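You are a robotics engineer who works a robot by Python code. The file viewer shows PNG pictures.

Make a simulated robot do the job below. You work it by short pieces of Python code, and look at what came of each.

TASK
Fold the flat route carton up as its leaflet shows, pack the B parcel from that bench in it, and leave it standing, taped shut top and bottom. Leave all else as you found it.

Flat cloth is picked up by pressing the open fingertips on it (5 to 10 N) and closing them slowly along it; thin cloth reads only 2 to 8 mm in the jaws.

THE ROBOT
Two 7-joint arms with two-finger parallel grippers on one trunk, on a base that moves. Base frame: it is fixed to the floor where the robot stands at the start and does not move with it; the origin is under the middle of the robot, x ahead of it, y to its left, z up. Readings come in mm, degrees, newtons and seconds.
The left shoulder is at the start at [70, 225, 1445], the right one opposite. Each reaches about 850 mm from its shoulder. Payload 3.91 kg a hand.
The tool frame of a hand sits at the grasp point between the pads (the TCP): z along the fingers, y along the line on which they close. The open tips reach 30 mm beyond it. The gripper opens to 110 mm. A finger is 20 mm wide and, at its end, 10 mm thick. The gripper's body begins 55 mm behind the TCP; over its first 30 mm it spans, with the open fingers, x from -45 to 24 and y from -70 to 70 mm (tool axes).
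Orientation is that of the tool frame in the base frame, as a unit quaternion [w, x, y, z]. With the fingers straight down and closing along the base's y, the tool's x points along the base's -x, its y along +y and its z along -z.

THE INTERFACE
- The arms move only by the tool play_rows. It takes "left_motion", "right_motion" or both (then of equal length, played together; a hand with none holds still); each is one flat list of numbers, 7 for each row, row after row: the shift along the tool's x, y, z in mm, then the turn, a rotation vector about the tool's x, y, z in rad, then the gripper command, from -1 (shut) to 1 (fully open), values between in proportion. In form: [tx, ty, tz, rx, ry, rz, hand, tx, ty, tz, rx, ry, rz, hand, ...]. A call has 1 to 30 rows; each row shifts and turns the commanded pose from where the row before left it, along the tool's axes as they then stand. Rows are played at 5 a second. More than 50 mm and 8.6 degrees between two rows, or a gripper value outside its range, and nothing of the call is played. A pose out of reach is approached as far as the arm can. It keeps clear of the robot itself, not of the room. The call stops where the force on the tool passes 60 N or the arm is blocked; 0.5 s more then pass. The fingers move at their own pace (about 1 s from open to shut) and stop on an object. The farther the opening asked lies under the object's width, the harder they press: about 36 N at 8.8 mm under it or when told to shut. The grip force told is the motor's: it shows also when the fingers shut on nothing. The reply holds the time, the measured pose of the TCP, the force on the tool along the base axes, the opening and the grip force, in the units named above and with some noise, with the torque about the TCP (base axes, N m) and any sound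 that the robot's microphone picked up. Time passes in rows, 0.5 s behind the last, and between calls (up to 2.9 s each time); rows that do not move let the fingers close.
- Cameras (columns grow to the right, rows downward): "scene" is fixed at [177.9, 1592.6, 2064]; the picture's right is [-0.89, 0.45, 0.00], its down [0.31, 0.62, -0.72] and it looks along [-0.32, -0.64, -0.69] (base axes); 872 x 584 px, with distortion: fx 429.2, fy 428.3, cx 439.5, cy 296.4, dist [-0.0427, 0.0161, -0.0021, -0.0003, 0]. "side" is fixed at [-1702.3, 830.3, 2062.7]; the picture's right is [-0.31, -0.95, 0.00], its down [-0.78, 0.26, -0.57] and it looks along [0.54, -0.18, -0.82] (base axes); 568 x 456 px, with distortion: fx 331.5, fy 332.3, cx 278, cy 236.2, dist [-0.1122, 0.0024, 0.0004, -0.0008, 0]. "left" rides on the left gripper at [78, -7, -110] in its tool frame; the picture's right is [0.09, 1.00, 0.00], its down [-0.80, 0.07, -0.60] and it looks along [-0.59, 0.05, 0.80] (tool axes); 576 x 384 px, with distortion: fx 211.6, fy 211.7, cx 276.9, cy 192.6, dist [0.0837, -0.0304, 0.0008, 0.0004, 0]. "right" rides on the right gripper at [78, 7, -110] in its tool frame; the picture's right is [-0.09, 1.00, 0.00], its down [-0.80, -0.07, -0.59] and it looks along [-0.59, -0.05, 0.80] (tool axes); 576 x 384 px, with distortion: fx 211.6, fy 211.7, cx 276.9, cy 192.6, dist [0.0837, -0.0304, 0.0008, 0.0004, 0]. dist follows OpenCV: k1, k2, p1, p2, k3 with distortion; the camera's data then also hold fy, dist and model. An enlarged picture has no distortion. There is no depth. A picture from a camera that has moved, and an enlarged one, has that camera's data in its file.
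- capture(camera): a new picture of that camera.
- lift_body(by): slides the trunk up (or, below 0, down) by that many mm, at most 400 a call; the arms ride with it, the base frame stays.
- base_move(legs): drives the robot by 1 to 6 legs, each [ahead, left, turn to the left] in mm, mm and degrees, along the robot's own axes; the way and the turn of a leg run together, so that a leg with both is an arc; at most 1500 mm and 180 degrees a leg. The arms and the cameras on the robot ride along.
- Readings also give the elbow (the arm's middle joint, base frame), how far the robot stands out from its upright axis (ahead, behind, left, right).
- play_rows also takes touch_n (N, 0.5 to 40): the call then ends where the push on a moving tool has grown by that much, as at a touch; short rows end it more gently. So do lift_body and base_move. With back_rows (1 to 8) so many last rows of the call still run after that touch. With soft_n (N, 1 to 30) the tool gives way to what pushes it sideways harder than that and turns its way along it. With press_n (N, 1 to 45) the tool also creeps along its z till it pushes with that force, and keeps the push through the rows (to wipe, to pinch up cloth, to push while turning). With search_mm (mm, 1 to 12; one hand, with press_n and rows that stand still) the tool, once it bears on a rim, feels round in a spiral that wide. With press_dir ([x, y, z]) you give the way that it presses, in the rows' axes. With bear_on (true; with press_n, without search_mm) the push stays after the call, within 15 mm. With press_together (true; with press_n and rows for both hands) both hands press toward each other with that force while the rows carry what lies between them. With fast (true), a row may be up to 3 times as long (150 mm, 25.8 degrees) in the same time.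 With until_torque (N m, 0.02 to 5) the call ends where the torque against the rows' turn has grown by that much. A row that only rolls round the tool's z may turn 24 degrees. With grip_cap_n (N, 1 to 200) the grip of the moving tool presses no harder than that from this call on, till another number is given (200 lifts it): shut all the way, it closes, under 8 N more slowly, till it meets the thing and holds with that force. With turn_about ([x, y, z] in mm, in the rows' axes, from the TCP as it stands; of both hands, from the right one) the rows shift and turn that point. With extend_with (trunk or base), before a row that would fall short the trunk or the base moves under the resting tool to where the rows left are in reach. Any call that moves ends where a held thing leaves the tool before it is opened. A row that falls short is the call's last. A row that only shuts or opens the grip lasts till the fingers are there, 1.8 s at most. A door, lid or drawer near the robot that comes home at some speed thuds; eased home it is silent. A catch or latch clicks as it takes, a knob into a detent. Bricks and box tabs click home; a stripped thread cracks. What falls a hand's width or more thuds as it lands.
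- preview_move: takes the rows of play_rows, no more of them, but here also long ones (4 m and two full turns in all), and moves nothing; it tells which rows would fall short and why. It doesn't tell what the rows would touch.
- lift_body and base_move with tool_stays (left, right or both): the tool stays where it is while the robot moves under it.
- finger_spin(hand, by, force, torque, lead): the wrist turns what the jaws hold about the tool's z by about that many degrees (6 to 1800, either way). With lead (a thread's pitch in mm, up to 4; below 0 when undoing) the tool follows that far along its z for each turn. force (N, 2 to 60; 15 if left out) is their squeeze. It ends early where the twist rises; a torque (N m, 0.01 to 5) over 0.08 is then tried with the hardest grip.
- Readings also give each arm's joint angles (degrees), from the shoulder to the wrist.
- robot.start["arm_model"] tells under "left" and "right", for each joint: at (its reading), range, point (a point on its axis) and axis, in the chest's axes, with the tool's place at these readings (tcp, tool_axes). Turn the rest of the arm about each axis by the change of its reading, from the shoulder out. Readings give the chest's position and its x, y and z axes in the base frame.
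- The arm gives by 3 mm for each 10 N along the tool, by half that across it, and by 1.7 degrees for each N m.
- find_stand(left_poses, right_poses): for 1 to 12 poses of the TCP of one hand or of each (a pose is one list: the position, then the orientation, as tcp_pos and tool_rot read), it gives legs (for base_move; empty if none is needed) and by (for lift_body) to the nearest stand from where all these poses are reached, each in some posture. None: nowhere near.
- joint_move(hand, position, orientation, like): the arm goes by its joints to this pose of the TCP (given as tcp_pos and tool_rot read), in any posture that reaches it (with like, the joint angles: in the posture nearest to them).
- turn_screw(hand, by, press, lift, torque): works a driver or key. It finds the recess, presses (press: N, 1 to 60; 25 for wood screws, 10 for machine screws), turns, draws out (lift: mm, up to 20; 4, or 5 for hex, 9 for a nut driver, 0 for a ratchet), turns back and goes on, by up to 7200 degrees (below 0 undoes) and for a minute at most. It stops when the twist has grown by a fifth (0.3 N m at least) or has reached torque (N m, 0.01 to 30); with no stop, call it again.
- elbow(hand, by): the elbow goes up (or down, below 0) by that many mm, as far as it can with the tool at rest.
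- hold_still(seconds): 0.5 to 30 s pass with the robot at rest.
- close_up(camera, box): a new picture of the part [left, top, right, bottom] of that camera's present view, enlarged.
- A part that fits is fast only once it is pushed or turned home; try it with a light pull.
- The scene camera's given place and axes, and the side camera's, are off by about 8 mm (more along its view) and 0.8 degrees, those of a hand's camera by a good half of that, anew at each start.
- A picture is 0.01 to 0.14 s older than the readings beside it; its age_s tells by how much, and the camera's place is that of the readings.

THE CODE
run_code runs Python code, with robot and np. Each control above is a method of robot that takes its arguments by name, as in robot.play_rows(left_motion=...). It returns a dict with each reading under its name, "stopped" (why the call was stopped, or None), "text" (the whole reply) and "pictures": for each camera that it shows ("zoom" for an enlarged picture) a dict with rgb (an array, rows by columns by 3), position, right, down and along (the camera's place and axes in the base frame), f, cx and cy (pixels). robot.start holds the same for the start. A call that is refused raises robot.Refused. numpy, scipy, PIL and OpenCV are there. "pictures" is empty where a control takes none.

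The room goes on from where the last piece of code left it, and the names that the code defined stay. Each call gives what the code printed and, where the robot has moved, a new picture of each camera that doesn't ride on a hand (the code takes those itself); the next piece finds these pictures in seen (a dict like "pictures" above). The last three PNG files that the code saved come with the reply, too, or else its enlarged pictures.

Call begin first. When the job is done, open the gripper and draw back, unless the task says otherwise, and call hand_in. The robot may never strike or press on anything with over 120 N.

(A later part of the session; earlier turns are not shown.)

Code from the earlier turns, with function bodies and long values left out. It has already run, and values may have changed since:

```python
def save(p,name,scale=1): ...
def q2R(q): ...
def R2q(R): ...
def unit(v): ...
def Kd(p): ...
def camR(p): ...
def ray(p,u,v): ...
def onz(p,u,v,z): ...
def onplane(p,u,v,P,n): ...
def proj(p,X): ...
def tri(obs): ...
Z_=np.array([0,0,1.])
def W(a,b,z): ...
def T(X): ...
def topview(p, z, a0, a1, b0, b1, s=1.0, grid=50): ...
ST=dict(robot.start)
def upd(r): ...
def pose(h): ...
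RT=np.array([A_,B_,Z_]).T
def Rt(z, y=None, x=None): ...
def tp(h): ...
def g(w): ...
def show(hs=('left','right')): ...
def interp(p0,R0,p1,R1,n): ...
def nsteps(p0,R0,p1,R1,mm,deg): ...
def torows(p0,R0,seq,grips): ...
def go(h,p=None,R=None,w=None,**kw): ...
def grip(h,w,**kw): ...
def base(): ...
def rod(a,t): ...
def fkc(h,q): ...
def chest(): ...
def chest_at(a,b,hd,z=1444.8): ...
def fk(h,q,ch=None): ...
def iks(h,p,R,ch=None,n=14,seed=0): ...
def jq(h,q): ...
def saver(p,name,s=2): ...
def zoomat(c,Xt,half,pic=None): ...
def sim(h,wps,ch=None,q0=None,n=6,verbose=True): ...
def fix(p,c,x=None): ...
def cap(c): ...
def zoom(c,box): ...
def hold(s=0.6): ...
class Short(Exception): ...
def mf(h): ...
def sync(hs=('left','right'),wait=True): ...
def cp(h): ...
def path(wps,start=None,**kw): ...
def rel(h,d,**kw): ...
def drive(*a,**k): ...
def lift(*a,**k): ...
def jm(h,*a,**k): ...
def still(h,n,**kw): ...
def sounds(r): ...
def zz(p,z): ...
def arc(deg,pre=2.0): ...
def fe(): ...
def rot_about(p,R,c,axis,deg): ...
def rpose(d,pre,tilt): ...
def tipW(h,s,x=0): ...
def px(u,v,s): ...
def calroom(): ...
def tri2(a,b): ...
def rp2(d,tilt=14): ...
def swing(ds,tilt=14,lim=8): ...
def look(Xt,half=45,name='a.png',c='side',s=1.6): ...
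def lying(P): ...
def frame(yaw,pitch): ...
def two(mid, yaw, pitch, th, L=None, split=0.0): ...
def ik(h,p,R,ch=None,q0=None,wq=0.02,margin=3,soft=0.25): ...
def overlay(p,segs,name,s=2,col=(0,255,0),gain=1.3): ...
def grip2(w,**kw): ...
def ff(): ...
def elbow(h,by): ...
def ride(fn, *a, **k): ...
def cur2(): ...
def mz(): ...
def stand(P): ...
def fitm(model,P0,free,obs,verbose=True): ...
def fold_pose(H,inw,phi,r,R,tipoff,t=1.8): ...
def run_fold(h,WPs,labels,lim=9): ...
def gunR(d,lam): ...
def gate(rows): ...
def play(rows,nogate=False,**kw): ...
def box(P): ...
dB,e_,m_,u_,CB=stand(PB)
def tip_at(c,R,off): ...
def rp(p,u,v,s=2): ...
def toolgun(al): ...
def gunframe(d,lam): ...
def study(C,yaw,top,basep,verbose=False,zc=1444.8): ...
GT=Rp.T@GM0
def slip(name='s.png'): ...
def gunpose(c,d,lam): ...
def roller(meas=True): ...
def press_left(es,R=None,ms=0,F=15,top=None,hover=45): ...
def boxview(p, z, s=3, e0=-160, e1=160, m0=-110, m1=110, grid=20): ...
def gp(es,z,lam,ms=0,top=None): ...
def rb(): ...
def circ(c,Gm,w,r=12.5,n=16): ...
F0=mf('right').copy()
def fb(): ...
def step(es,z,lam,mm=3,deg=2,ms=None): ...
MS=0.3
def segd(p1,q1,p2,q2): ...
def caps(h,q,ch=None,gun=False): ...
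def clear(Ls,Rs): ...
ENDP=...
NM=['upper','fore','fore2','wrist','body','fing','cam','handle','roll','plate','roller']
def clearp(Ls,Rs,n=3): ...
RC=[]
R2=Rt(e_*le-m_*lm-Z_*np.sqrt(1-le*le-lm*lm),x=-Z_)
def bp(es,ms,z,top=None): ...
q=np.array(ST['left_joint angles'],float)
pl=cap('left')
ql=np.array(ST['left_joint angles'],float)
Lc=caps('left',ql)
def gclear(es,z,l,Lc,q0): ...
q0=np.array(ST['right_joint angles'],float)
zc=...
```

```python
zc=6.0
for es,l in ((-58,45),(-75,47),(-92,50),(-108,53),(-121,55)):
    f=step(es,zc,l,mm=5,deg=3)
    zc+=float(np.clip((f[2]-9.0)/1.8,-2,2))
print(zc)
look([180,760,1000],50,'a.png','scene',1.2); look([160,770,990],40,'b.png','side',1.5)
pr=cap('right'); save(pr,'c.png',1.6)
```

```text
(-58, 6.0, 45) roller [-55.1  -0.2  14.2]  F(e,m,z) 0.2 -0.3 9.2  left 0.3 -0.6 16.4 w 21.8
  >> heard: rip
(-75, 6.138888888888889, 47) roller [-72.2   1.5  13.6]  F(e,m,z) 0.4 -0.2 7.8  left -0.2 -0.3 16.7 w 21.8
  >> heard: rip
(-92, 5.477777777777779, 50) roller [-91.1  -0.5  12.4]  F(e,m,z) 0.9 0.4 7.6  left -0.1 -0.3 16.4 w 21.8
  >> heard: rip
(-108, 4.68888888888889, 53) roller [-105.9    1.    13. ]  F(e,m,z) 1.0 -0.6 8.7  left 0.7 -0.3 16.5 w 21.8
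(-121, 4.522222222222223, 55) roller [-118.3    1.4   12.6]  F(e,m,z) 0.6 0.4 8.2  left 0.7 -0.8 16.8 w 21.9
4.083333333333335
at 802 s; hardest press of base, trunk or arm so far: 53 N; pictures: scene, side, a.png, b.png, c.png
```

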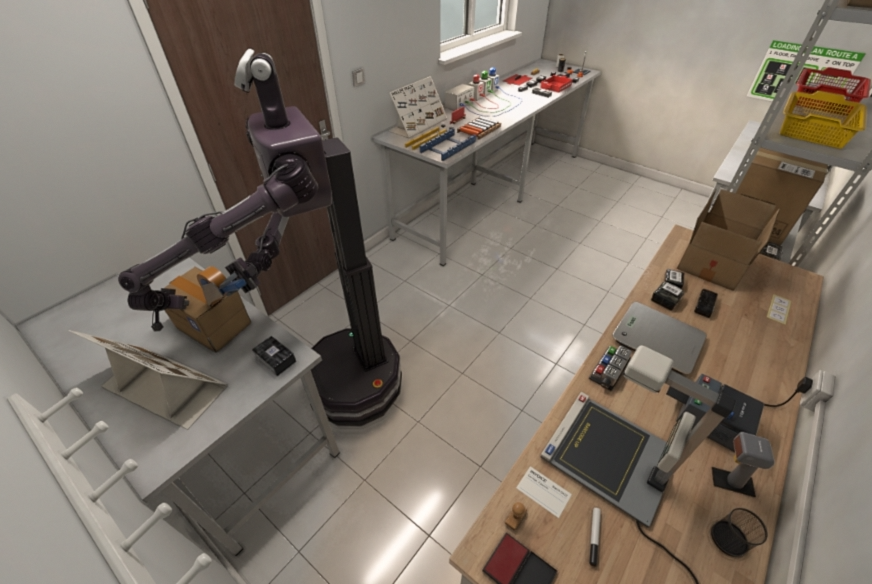

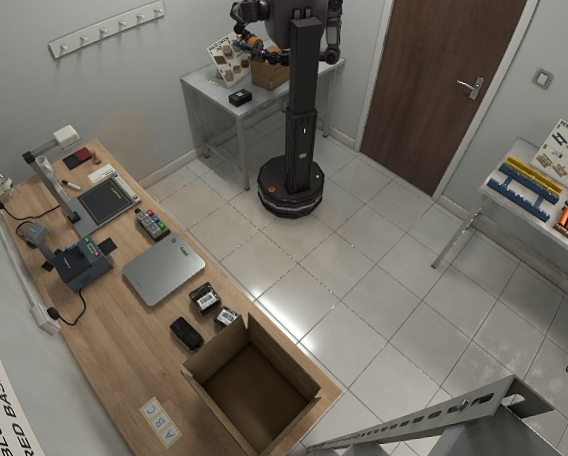

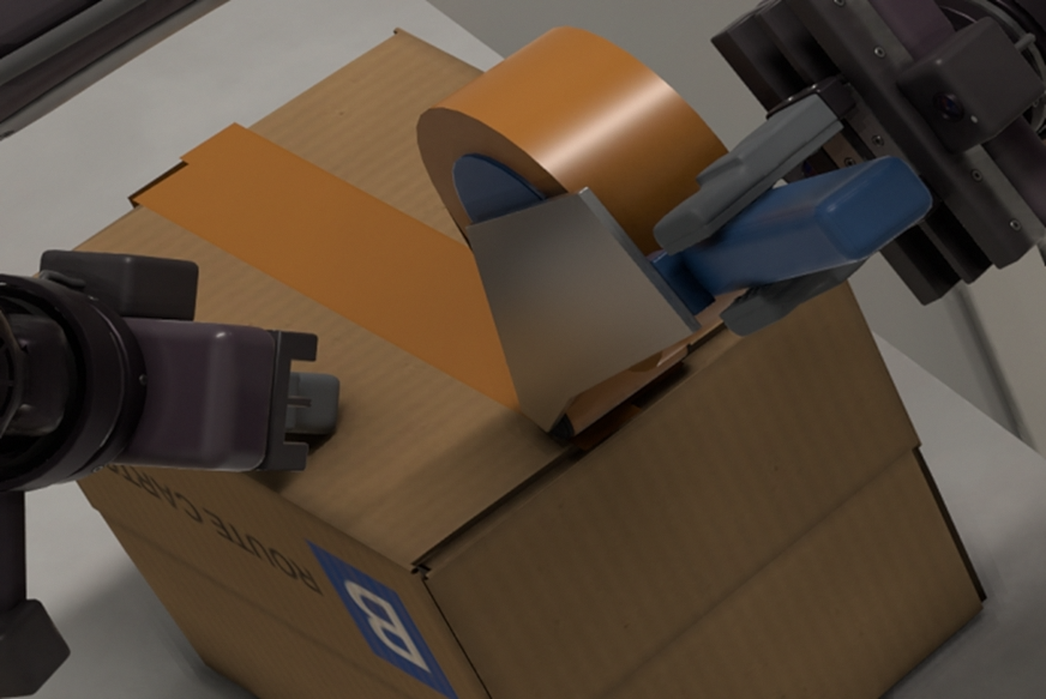

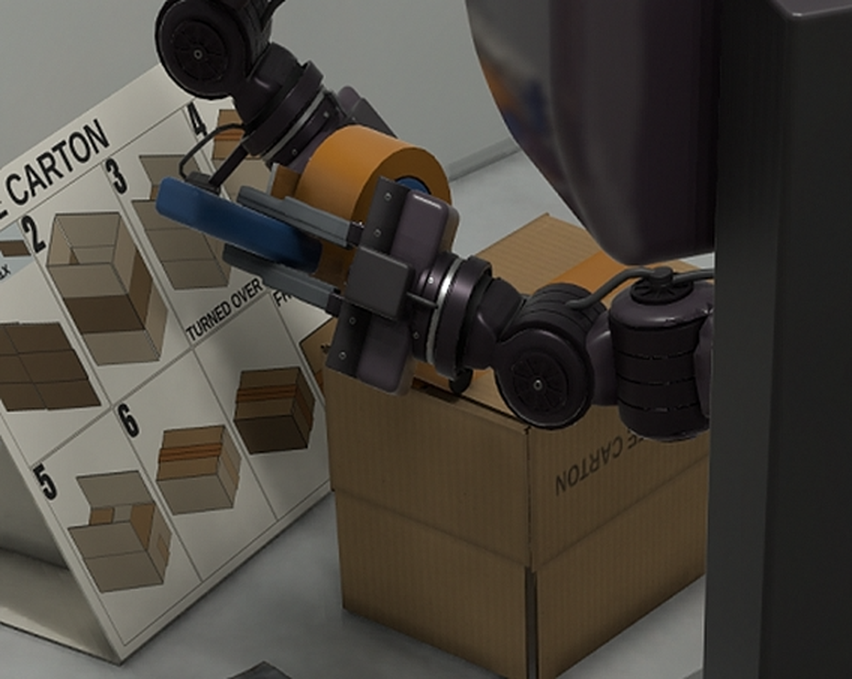

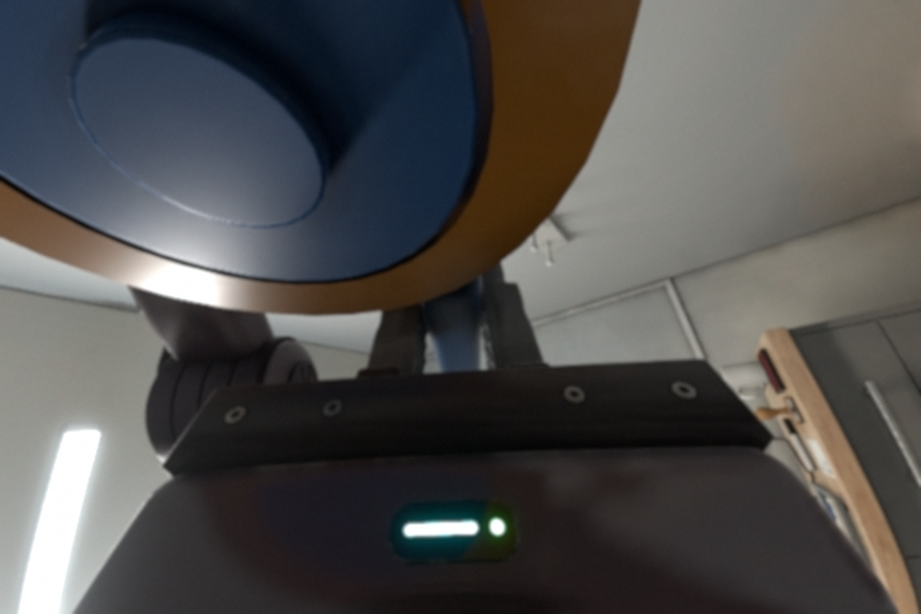

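```python
def comp(lam,F,cv=1.2,cu=0.3):
    l=np.radians(lam); u=np.array([np.sin(l),-np.cos(l)]); v=np.array([np.cos(l),np.sin(l)]); F=np.array(F,float)
    return cv*(F@v)*v+cu*(F@u)*u
OFF=0.
def roll_to(pos,th,lam,Fn=7,mm=3,gain=0.7):
    # pos: wanted roller centre (e,z); th: normal's angle from up toward -e
    global OFF
    n=np.array([-np.sin(np.radians(th)),np.cos(np.radians(th))])
    c=np.array(pos,float)+n*OFF-comp(lam,n*Fn)
    f=step(round(float(c[0]),1),round(float(c[1]),1),lam,mm=mm,deg=3); fn=f[0]*n[0]+f[2]*n[1]
    OFF+=float(np.clip(gain*(fn-Fn)*(comp(lam,n)@n),-2,2)); print('     fn %.1f OFF %.1f'%(fn,OFF)); return fn
for pos,th in (((-126,12.5),0),((-131,12.1),14),((-135.2,10.2),35),((-138.5,6.8),57),((-140.3,2.2),80),((-140.5,-4),90),((-139.5,-12),90)):
    roll_to(pos,th,57)
look([180,760,980],50,'a.png','scene',1.2); look([160,770,970],40,'b.png','side',1.5)
```

```text
(-128.9, 6.0, 57) roller [-129.     1.7   13.3]  F(e,m,z) -0.1 -0.1 7.1  left 0.3 -0.3 16.5 w 21.9
     fn 7.1 OFF 0.0
(-132.8, 6.5, 57) roller [-136.3    1.4    5.7]  F(e,m,z) -1.9 -0.3 2.0  left 1.3 -0.5 16.3 w 21.8
     fn 2.4 OFF -2.0
(-134.2, 4.9, 57) roller [-138.8   -0.2    5.9]  F(e,m,z) -1.4 -0.4 1.6  left 1.1 -0.5 16.9 w 21.8
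     fn 2.1 OFF -3.4
(-133.9, 3.8, 57) roller [-139.3    1.4    5.3]  F(e,m,z) -1.8 -0.1 1.4  left 0.9 -0.8 17.3 w 21.8
     fn 2.2 OFF -4.4
(-132.5, 3.1, 57) roller [-138.4   -0.2    5.2]  F(e,m,z) -3.0 0.1 2.7  left 1.5 -0.8 16.4 w 21.8
     fn 3.4 OFF -5.5
  >> heard: rip
(-131.0, -1.1, 57) roller [-140.1    0.7   -3.6]  F(e,m,z) -5.4 0.1 0.1  left 1.4 -1.2 16.4 w 21.8
     fn 5.4 OFF -6.1
(-129.4, -9.1, 57) roller [-139.8   -0.7  -12.9]  F(e,m,z) -5.6 -0.2 0.1  left 2.0 -1.0 16.5 w 21.8
     fn 5.6 OFF -6.7
at 811 s; hardest press of base, trunk or arm so far: 53 N; pictures: scene, side, a.png, b.png
```

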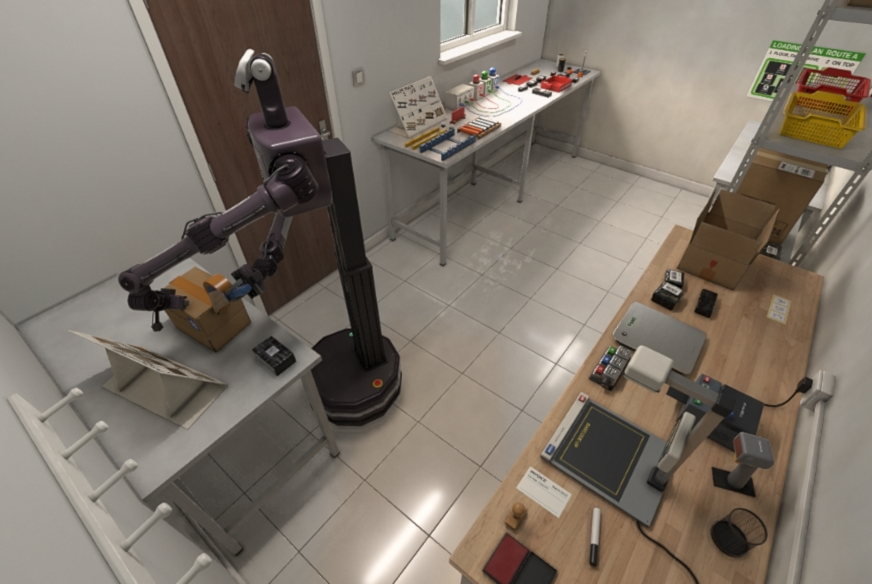

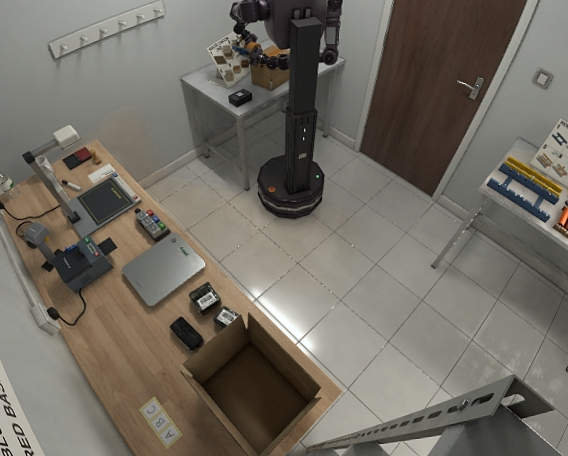

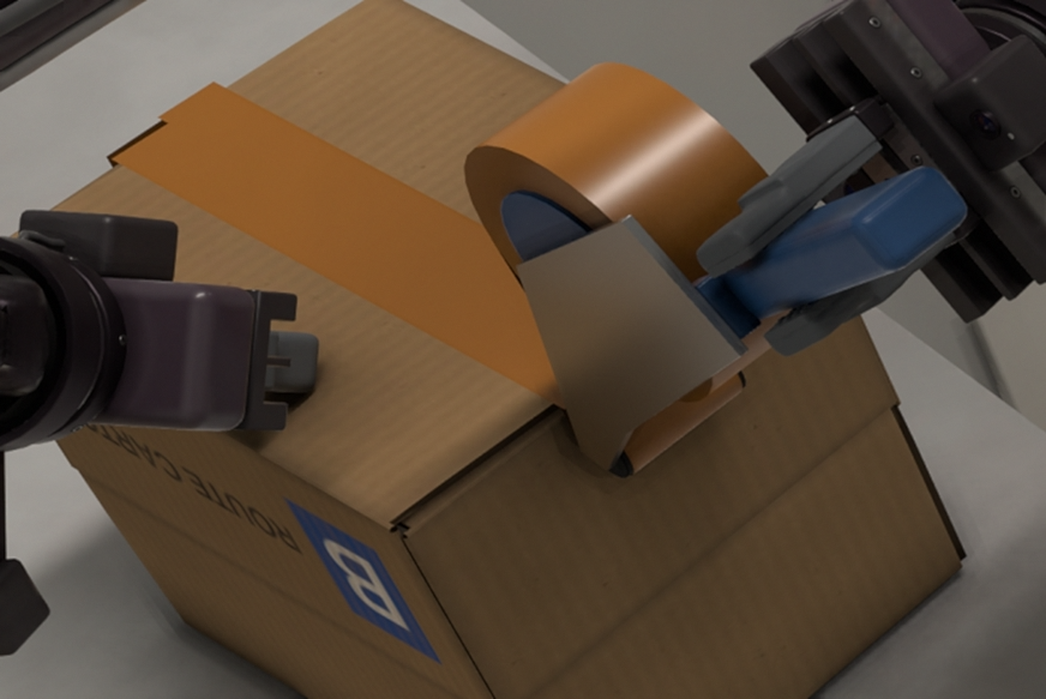

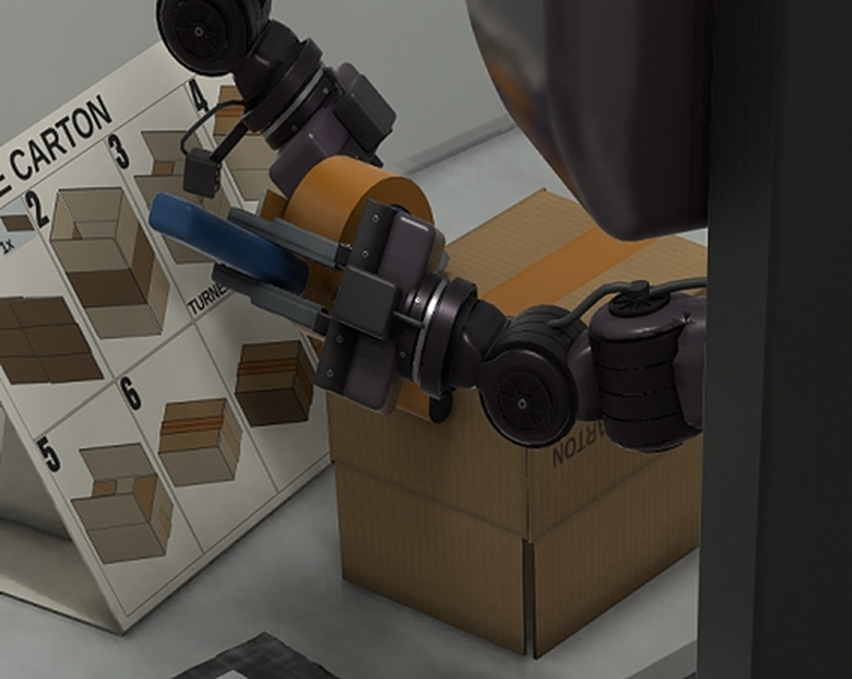

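```python
for z in (-22,-33,-44,-55,-65):
    roll_to((-139.5,z),90,57,Fn=6.5,mm=4)
look([180,770,950],50,'a.png','scene',1.2); look([160,770,950],40,'b.png','side',1.5)
pl=cap('left'); save(pl,'c.png',1.6)
```

```text
>> heard: rip
(-129.1, -19.3, 57) roller [-139.    -0.   -22.9]  F(e,m,z) -6.3 -0.2 -0.1  left 2.5 -0.8 16.4 w 21.8
     fn 6.3 OFF -6.8
(-129.1, -30.3, 57) roller [-140.2    0.3  -35.9]  F(e,m,z) -6.2 -0.1 0.4  left 2.3 -0.9 16.7 w 21.8
     fn 6.2 OFF -6.9
  >> heard: rip
(-128.9, -41.3, 57) roller [-139.8   -1.1  -46.3]  F(e,m,z) -6.5 -0.4 0.4  left 2.3 -0.7 16.5 w 21.9
     fn 6.5 OFF -6.9
(-128.9, -52.3, 57) roller [-139.1   -1.2  -57.8]  F(e,m,z) -4.9 -0.1 0.6  left 2.1 -0.9 16.6 w 21.9
     fn 4.9 OFF -7.5
(-128.3, -62.3, 57) roller [-139.4   -0.7  -66.2]  F(e,m,z) -6.1 -0.3 0.2  left 2.2 -0.5 16.6 w 21.9
     fn 6.1 OFF -7.7
at 818 s; hardest press of base, trunk or arm so far: 53 N; pictures: scene, side, a.png, b.png, c.png
```

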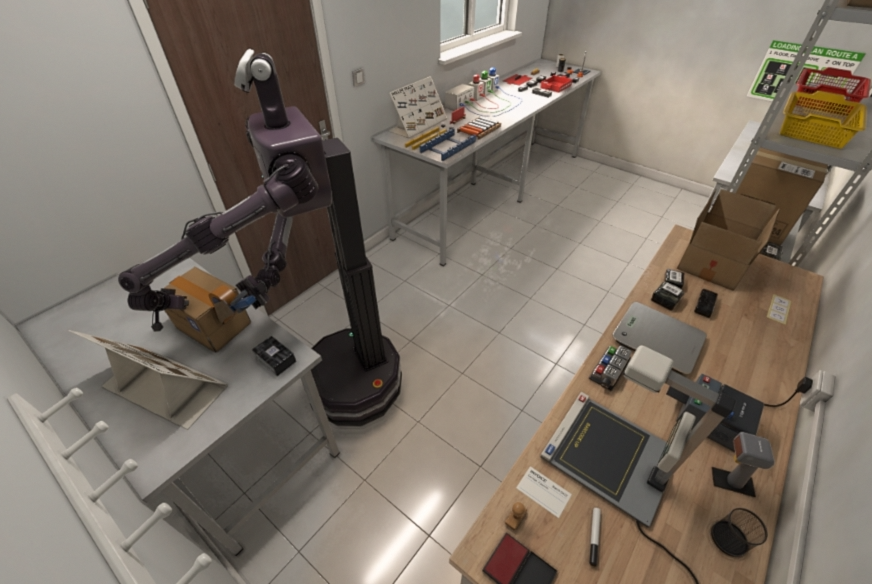

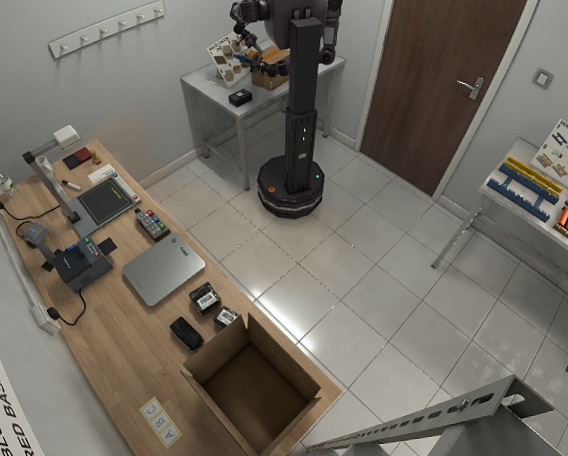

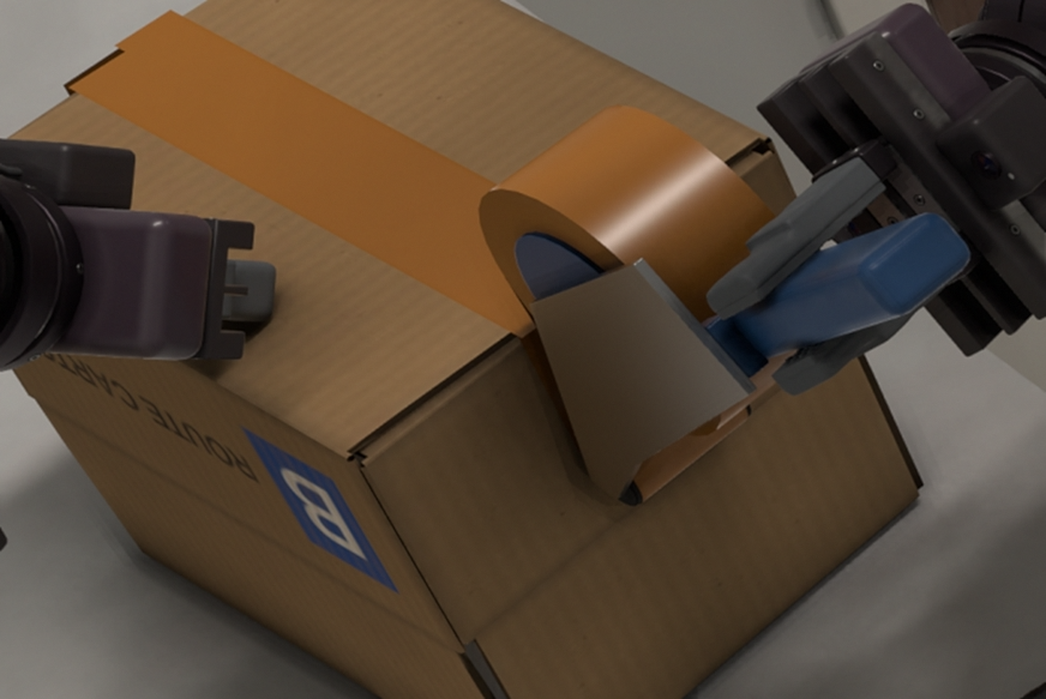

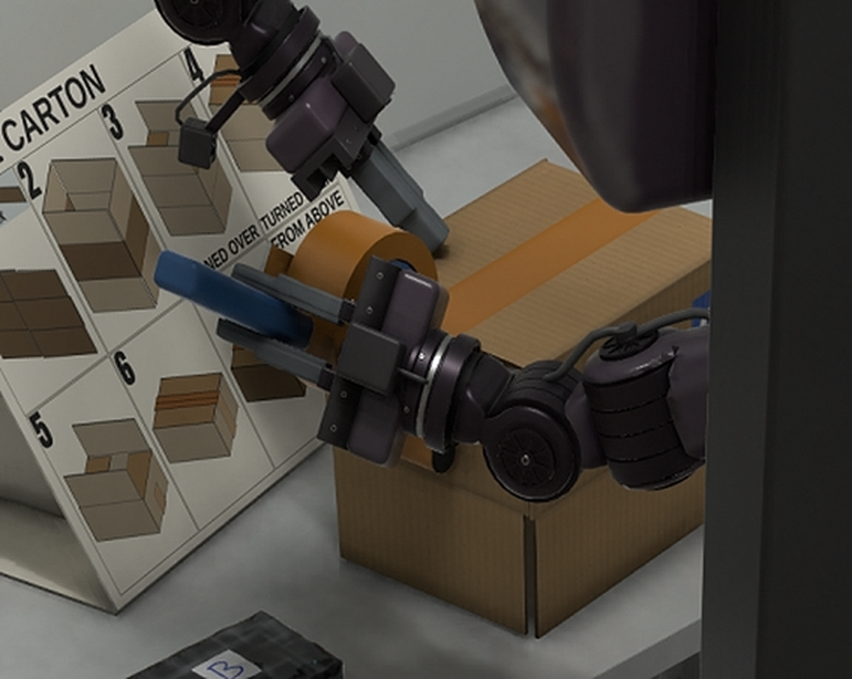

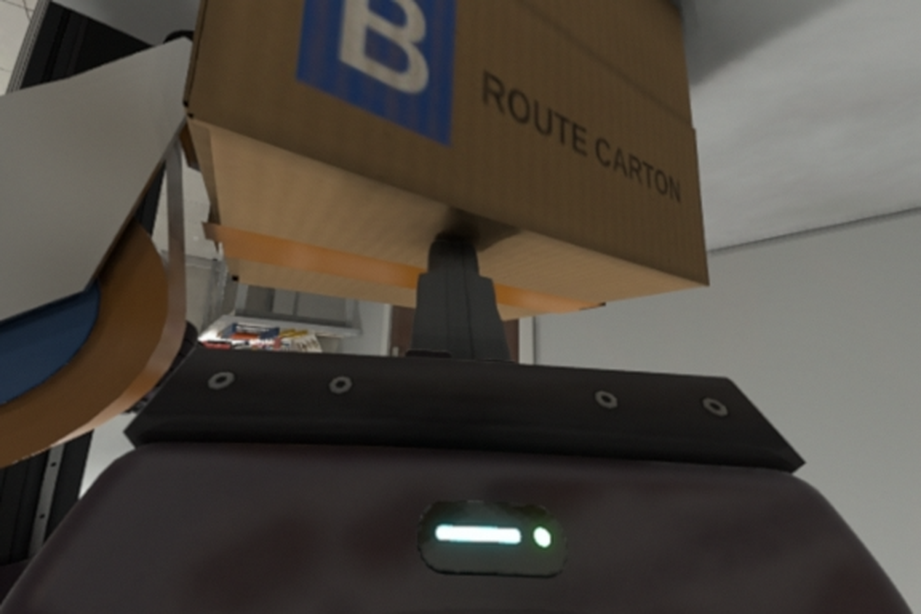

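```python
for l in (52,47,43,40,37):
    f=step(-128.3,-62.3,l,mm=6,deg=2)
    if np.linalg.norm(f)>11: break
look([180,770,950],50,'a.png','scene',1.2); look([160,770,950],40,'b.png','side',1.5)
pl=cap('left'); save(pl,'c.png',1.6)
```

```text
(-128.3, -62.3, 52) roller [-138.2    0.5  -67.2]  F(e,m,z) -4.8 -0.5 -0.3  left 1.6 -0.5 16.7 w 22.1
(-128.3, -62.3, 47) roller [-137.9    1.1  -66.9]  F(e,m,z) -4.5 -0.9 0.4  left 2.0 -0.3 16.4 w 22.1
(-128.3, -62.3, 43) roller [-140.1    1.7  -62.8]  F(e,m,z) -6.7 -0.9 1.5  left 2.6 -0.2 16.1 w 22.1
(-128.3, -62.3, 40) roller [-143.     1.6  -62.9]  F(e,m,z) -9.5 -1.0 4.5  left 3.8 0.3 15.3 w 22.1
(-128.3, -62.3, 37) roller [-145.4    2.3  -61.2]  F(e,m,z) -11.3 -1.2 5.6  left 4.4 1.5 15.1 w 21.8
at 825 s; hardest press of base, trunk or arm so far: 53 N; pictures: scene, side, a.png, b.png, c.png
```

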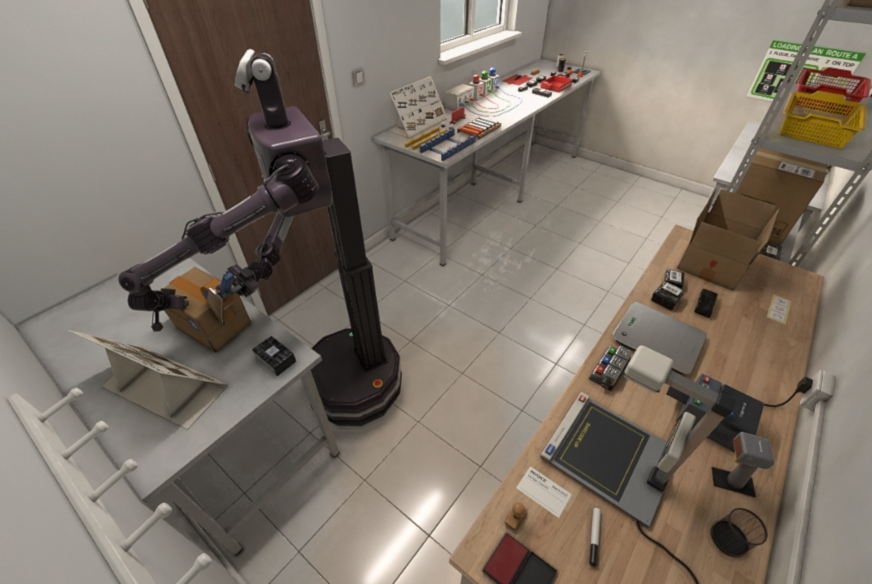

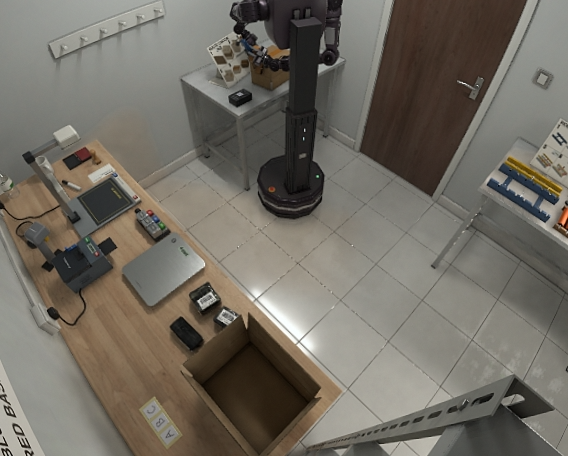

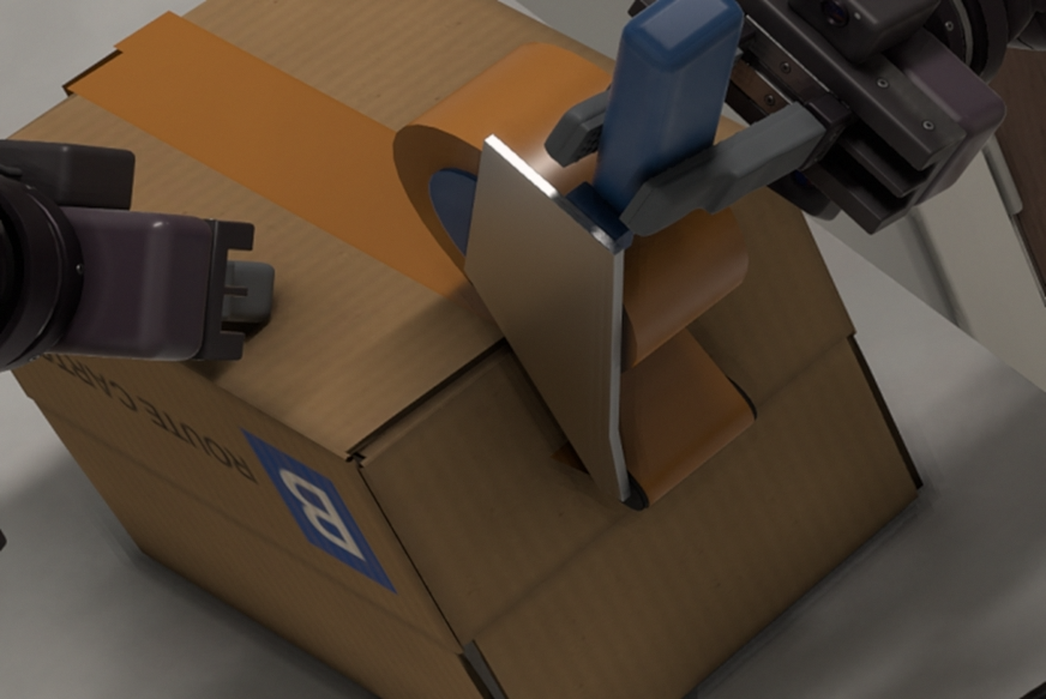

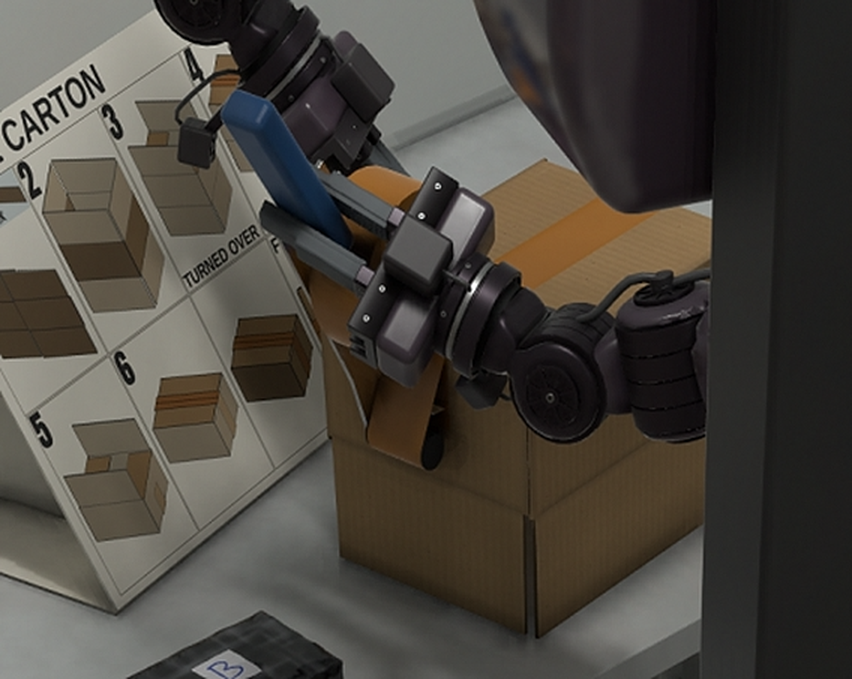

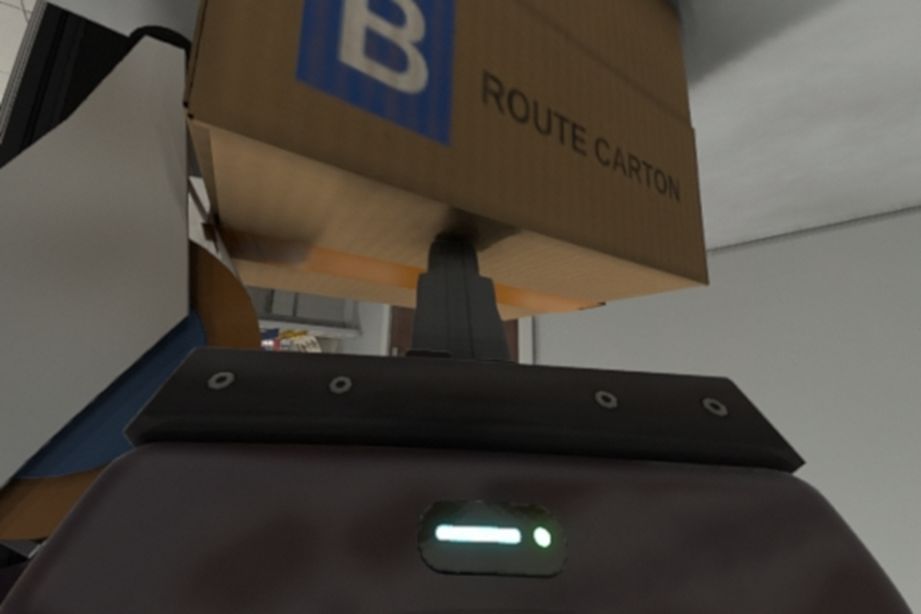

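```python
hold(1.0)
p,R=tp('right'); F=mf('right'); M=RT.T@np.array(ST['right_moment'])
print('F',F,'M',np.round(M,3).tolist())
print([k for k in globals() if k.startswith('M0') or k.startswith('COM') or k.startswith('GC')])
Gm=R@GT; c=roller()
# gun weight at a guessed centre of mass
for com in ([-110,40,0],[-125,40,-5]):
    Mg=np.cross((c+Gm@np.array(com,float)-p)/1000,[0,0,-4.1]); Fc=F-F0; Mc=M-Mg
    Mr=Mc+np.cross((p-c)/1000,Fc)   # about the roller centre
    fe,fz=Fc@e_,Fc[2]; mm_=Mr@m_
    # r x F about m:  (re*e+rz*Z)x(fe*e+fz*Z) . m = re*fz*(exZ).m + rz*fe*(Zxe).m
    s1=np.cross(e_,Z_)@m_
    print('moment about roller',np.round(Mr,3).tolist(),'contact height over the roller at the wall (re=17):',(mm_*1000-17*fz*s1)/(-s1*fe))
look([160,785,930],22,'a.png','scene',1.2); look([150,785,930],16,'b.png','side',1.5)
z=zoom('left',[30,0,230,180]); save(z,'c.png',1.5)
```

```text
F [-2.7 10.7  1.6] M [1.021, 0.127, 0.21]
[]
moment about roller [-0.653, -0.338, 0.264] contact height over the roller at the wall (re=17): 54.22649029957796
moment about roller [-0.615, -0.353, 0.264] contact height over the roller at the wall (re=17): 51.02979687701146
at 826 s; hardest press of base, trunk or arm so far: 53 N; pictures: scene, side, a.png, b.png, c.png
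```

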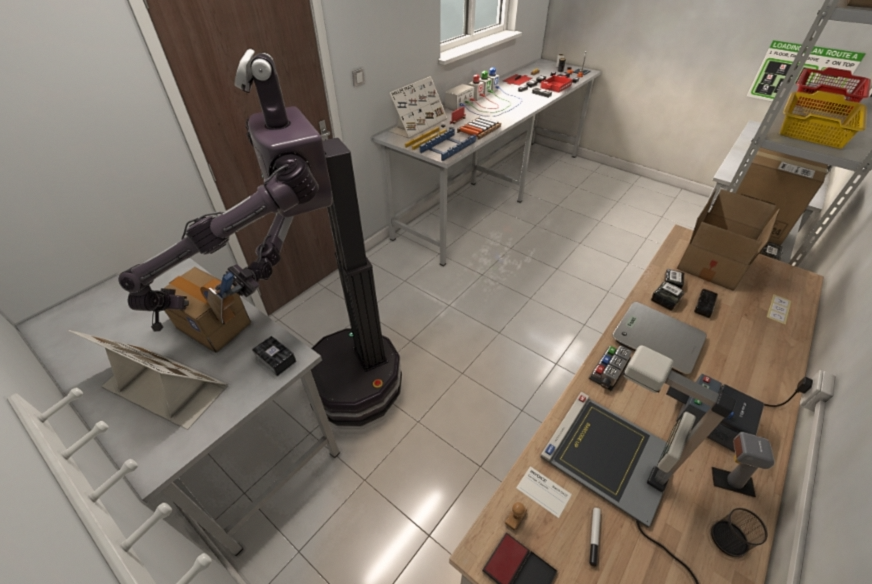

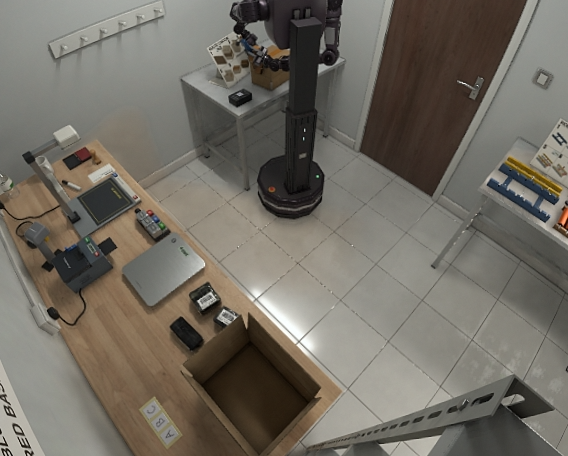

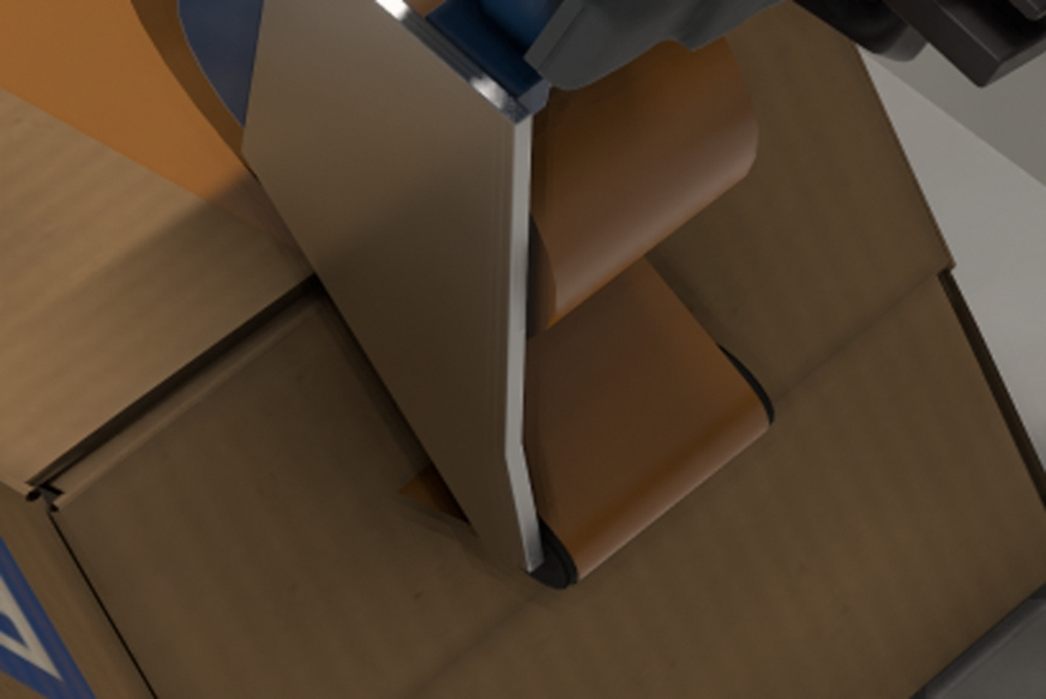

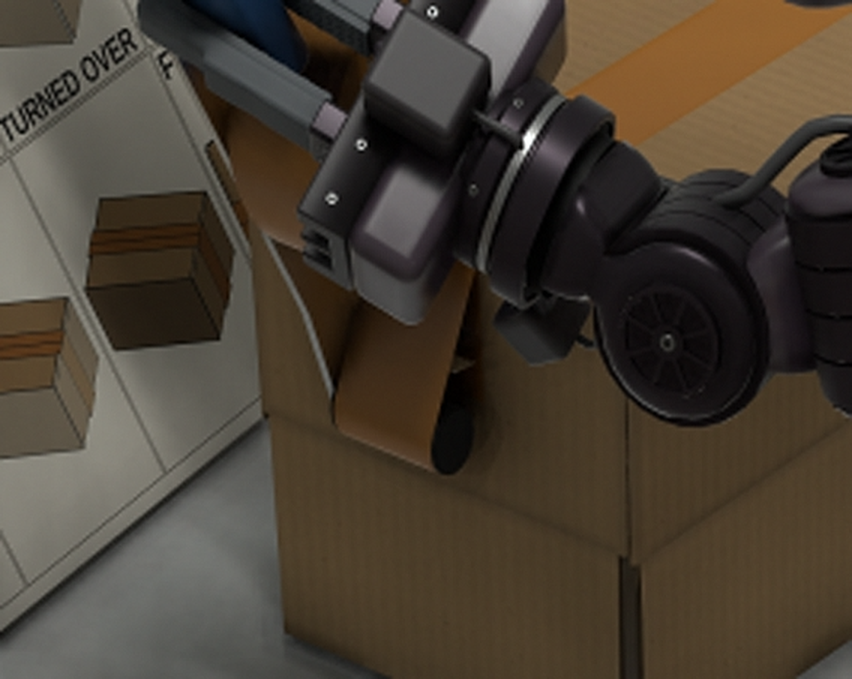

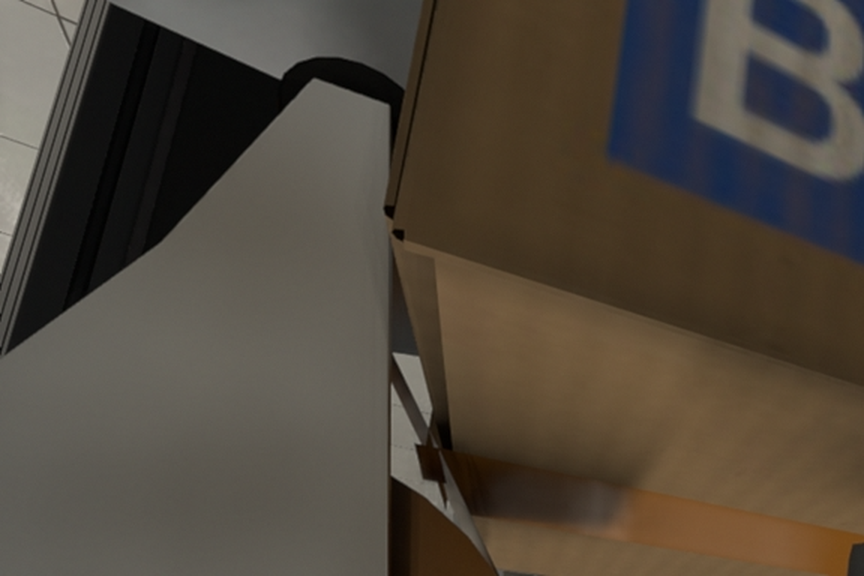

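```python
for es in (-136,-143,-150,-157):
    f=step(es,-63,37,mm=3,deg=2)
look([160,785,930],28,'a.png','scene',1.2); look([150,785,930],20,'b.png','side',1.5)
z=zoom('left',[10,0,230,180]); save(z,'c.png',1.5)
```

```text
(-136, -63, 37) roller [-143.9    2.4  -60.5]  F(e,m,z) -4.7 0.4 2.7  left 2.1 0.1 16.1 w 21.8
(-143, -63, 37) roller [-146.8   -0.6  -62.5]  F(e,m,z) -0.1 -0.6 -0.2  left 0.8 -0.5 16.6 w 21.8
(-150, -63, 37) roller [-153.8   -0.1  -62.8]  F(e,m,z) 0.2 -0.2 0.1  left 0.8 -0.5 16.9 w 21.8
(-157, -63, 37) roller [-161.5    0.9  -61.6]  F(e,m,z) 0.0 -0.3 0.1  left 0.8 -0.3 17.0 w 21.8
at 832 s; hardest press of base, trunk or arm so far: 53 N; pictures: scene, side, a.png, b.png, c.png
```

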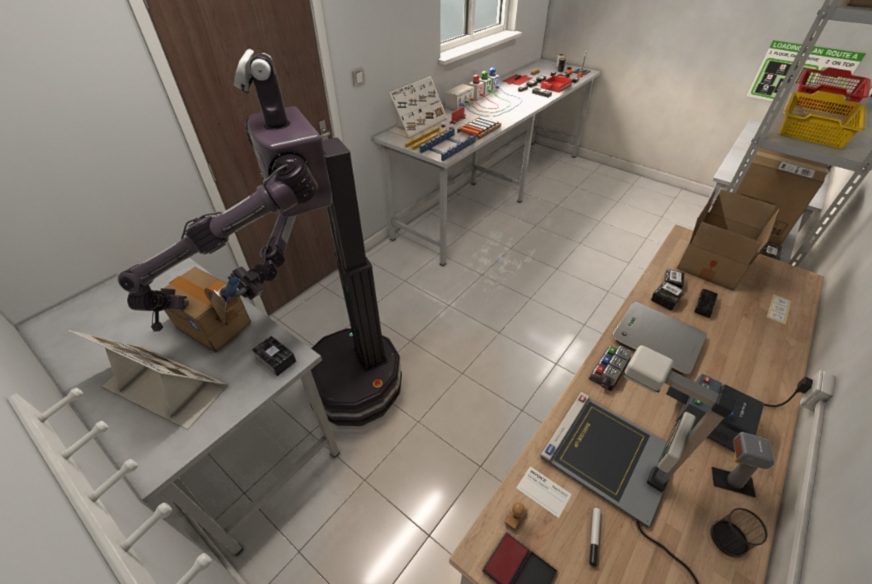

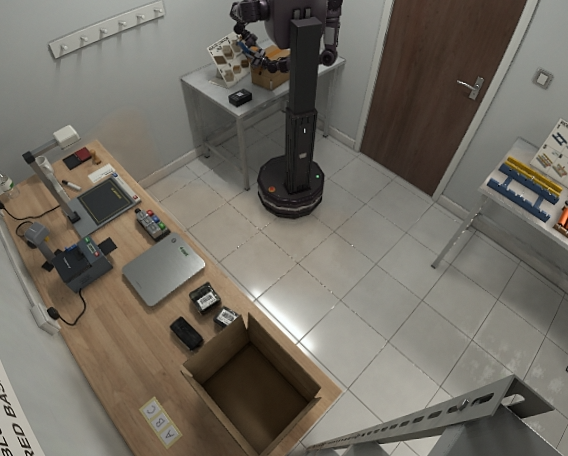

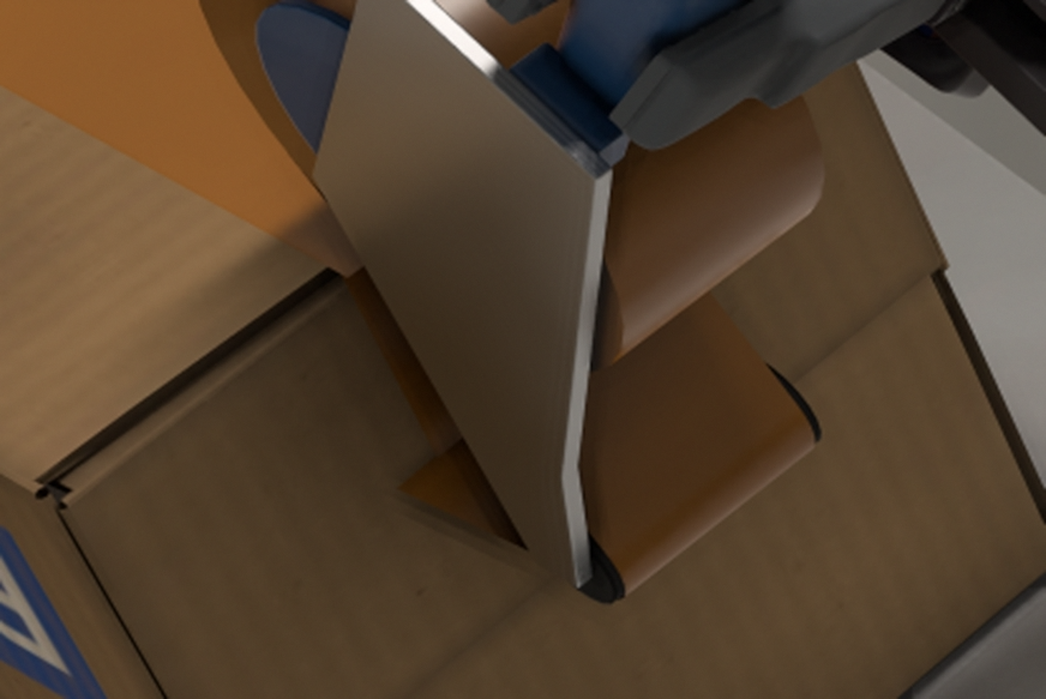

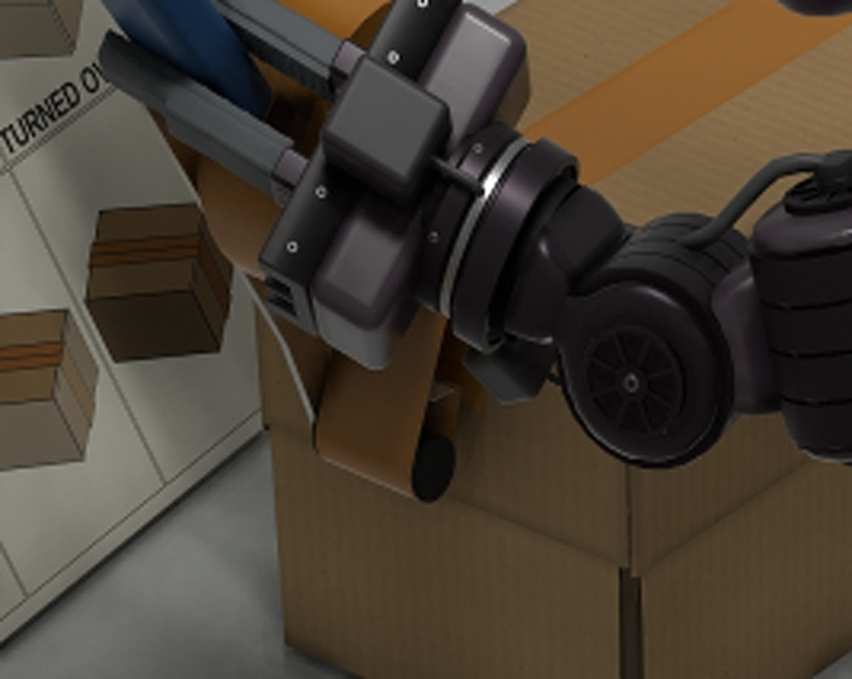

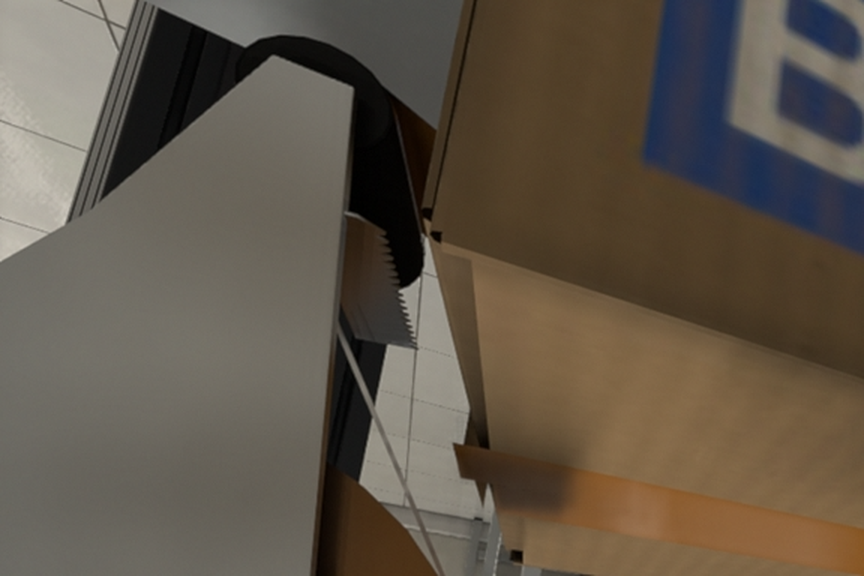

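```python
for es,z,l in ((-145,-74,48),(-138,-77,47),(-137,-78,44),(-137,-90,50)):
    f=step(es,z,l,mm=3,deg=2)
    if np.linalg.norm(f)>7: break
look([160,785,920],28,'a.png','scene',1.2); look([150,785,920],20,'b.png','side',1.5)
z=zoom('left',[10,0,230,180]); save(z,'c.png',1.5)
```

```text
(-145, -74, 48) roller [-148.2    0.   -72.3]  F(e,m,z) -0.1 -0.2 -0.1  left 0.4 -0.6 17.1 w 21.8
(-138, -77, 47) roller [-141.     0.3  -75.4]  F(e,m,z) 0.0 0.0 0.0  left 1.0 -0.5 16.9 w 21.8
(-137, -78, 44) roller [-143.5    0.3  -78.5]  F(e,m,z) -3.5 -0.5 1.0  left 2.3 -0.4 16.2 w 21.8
(-137, -90, 50) roller [-141.3    0.9  -88.9]  F(e,m,z) -0.2 0.3 -0.2  left 1.3 -0.6 17.4 w 21.8
at 841 s; hardest press of base, trunk or arm so far: 53 N; pictures: scene, side, a.png, b.png, c.png
```

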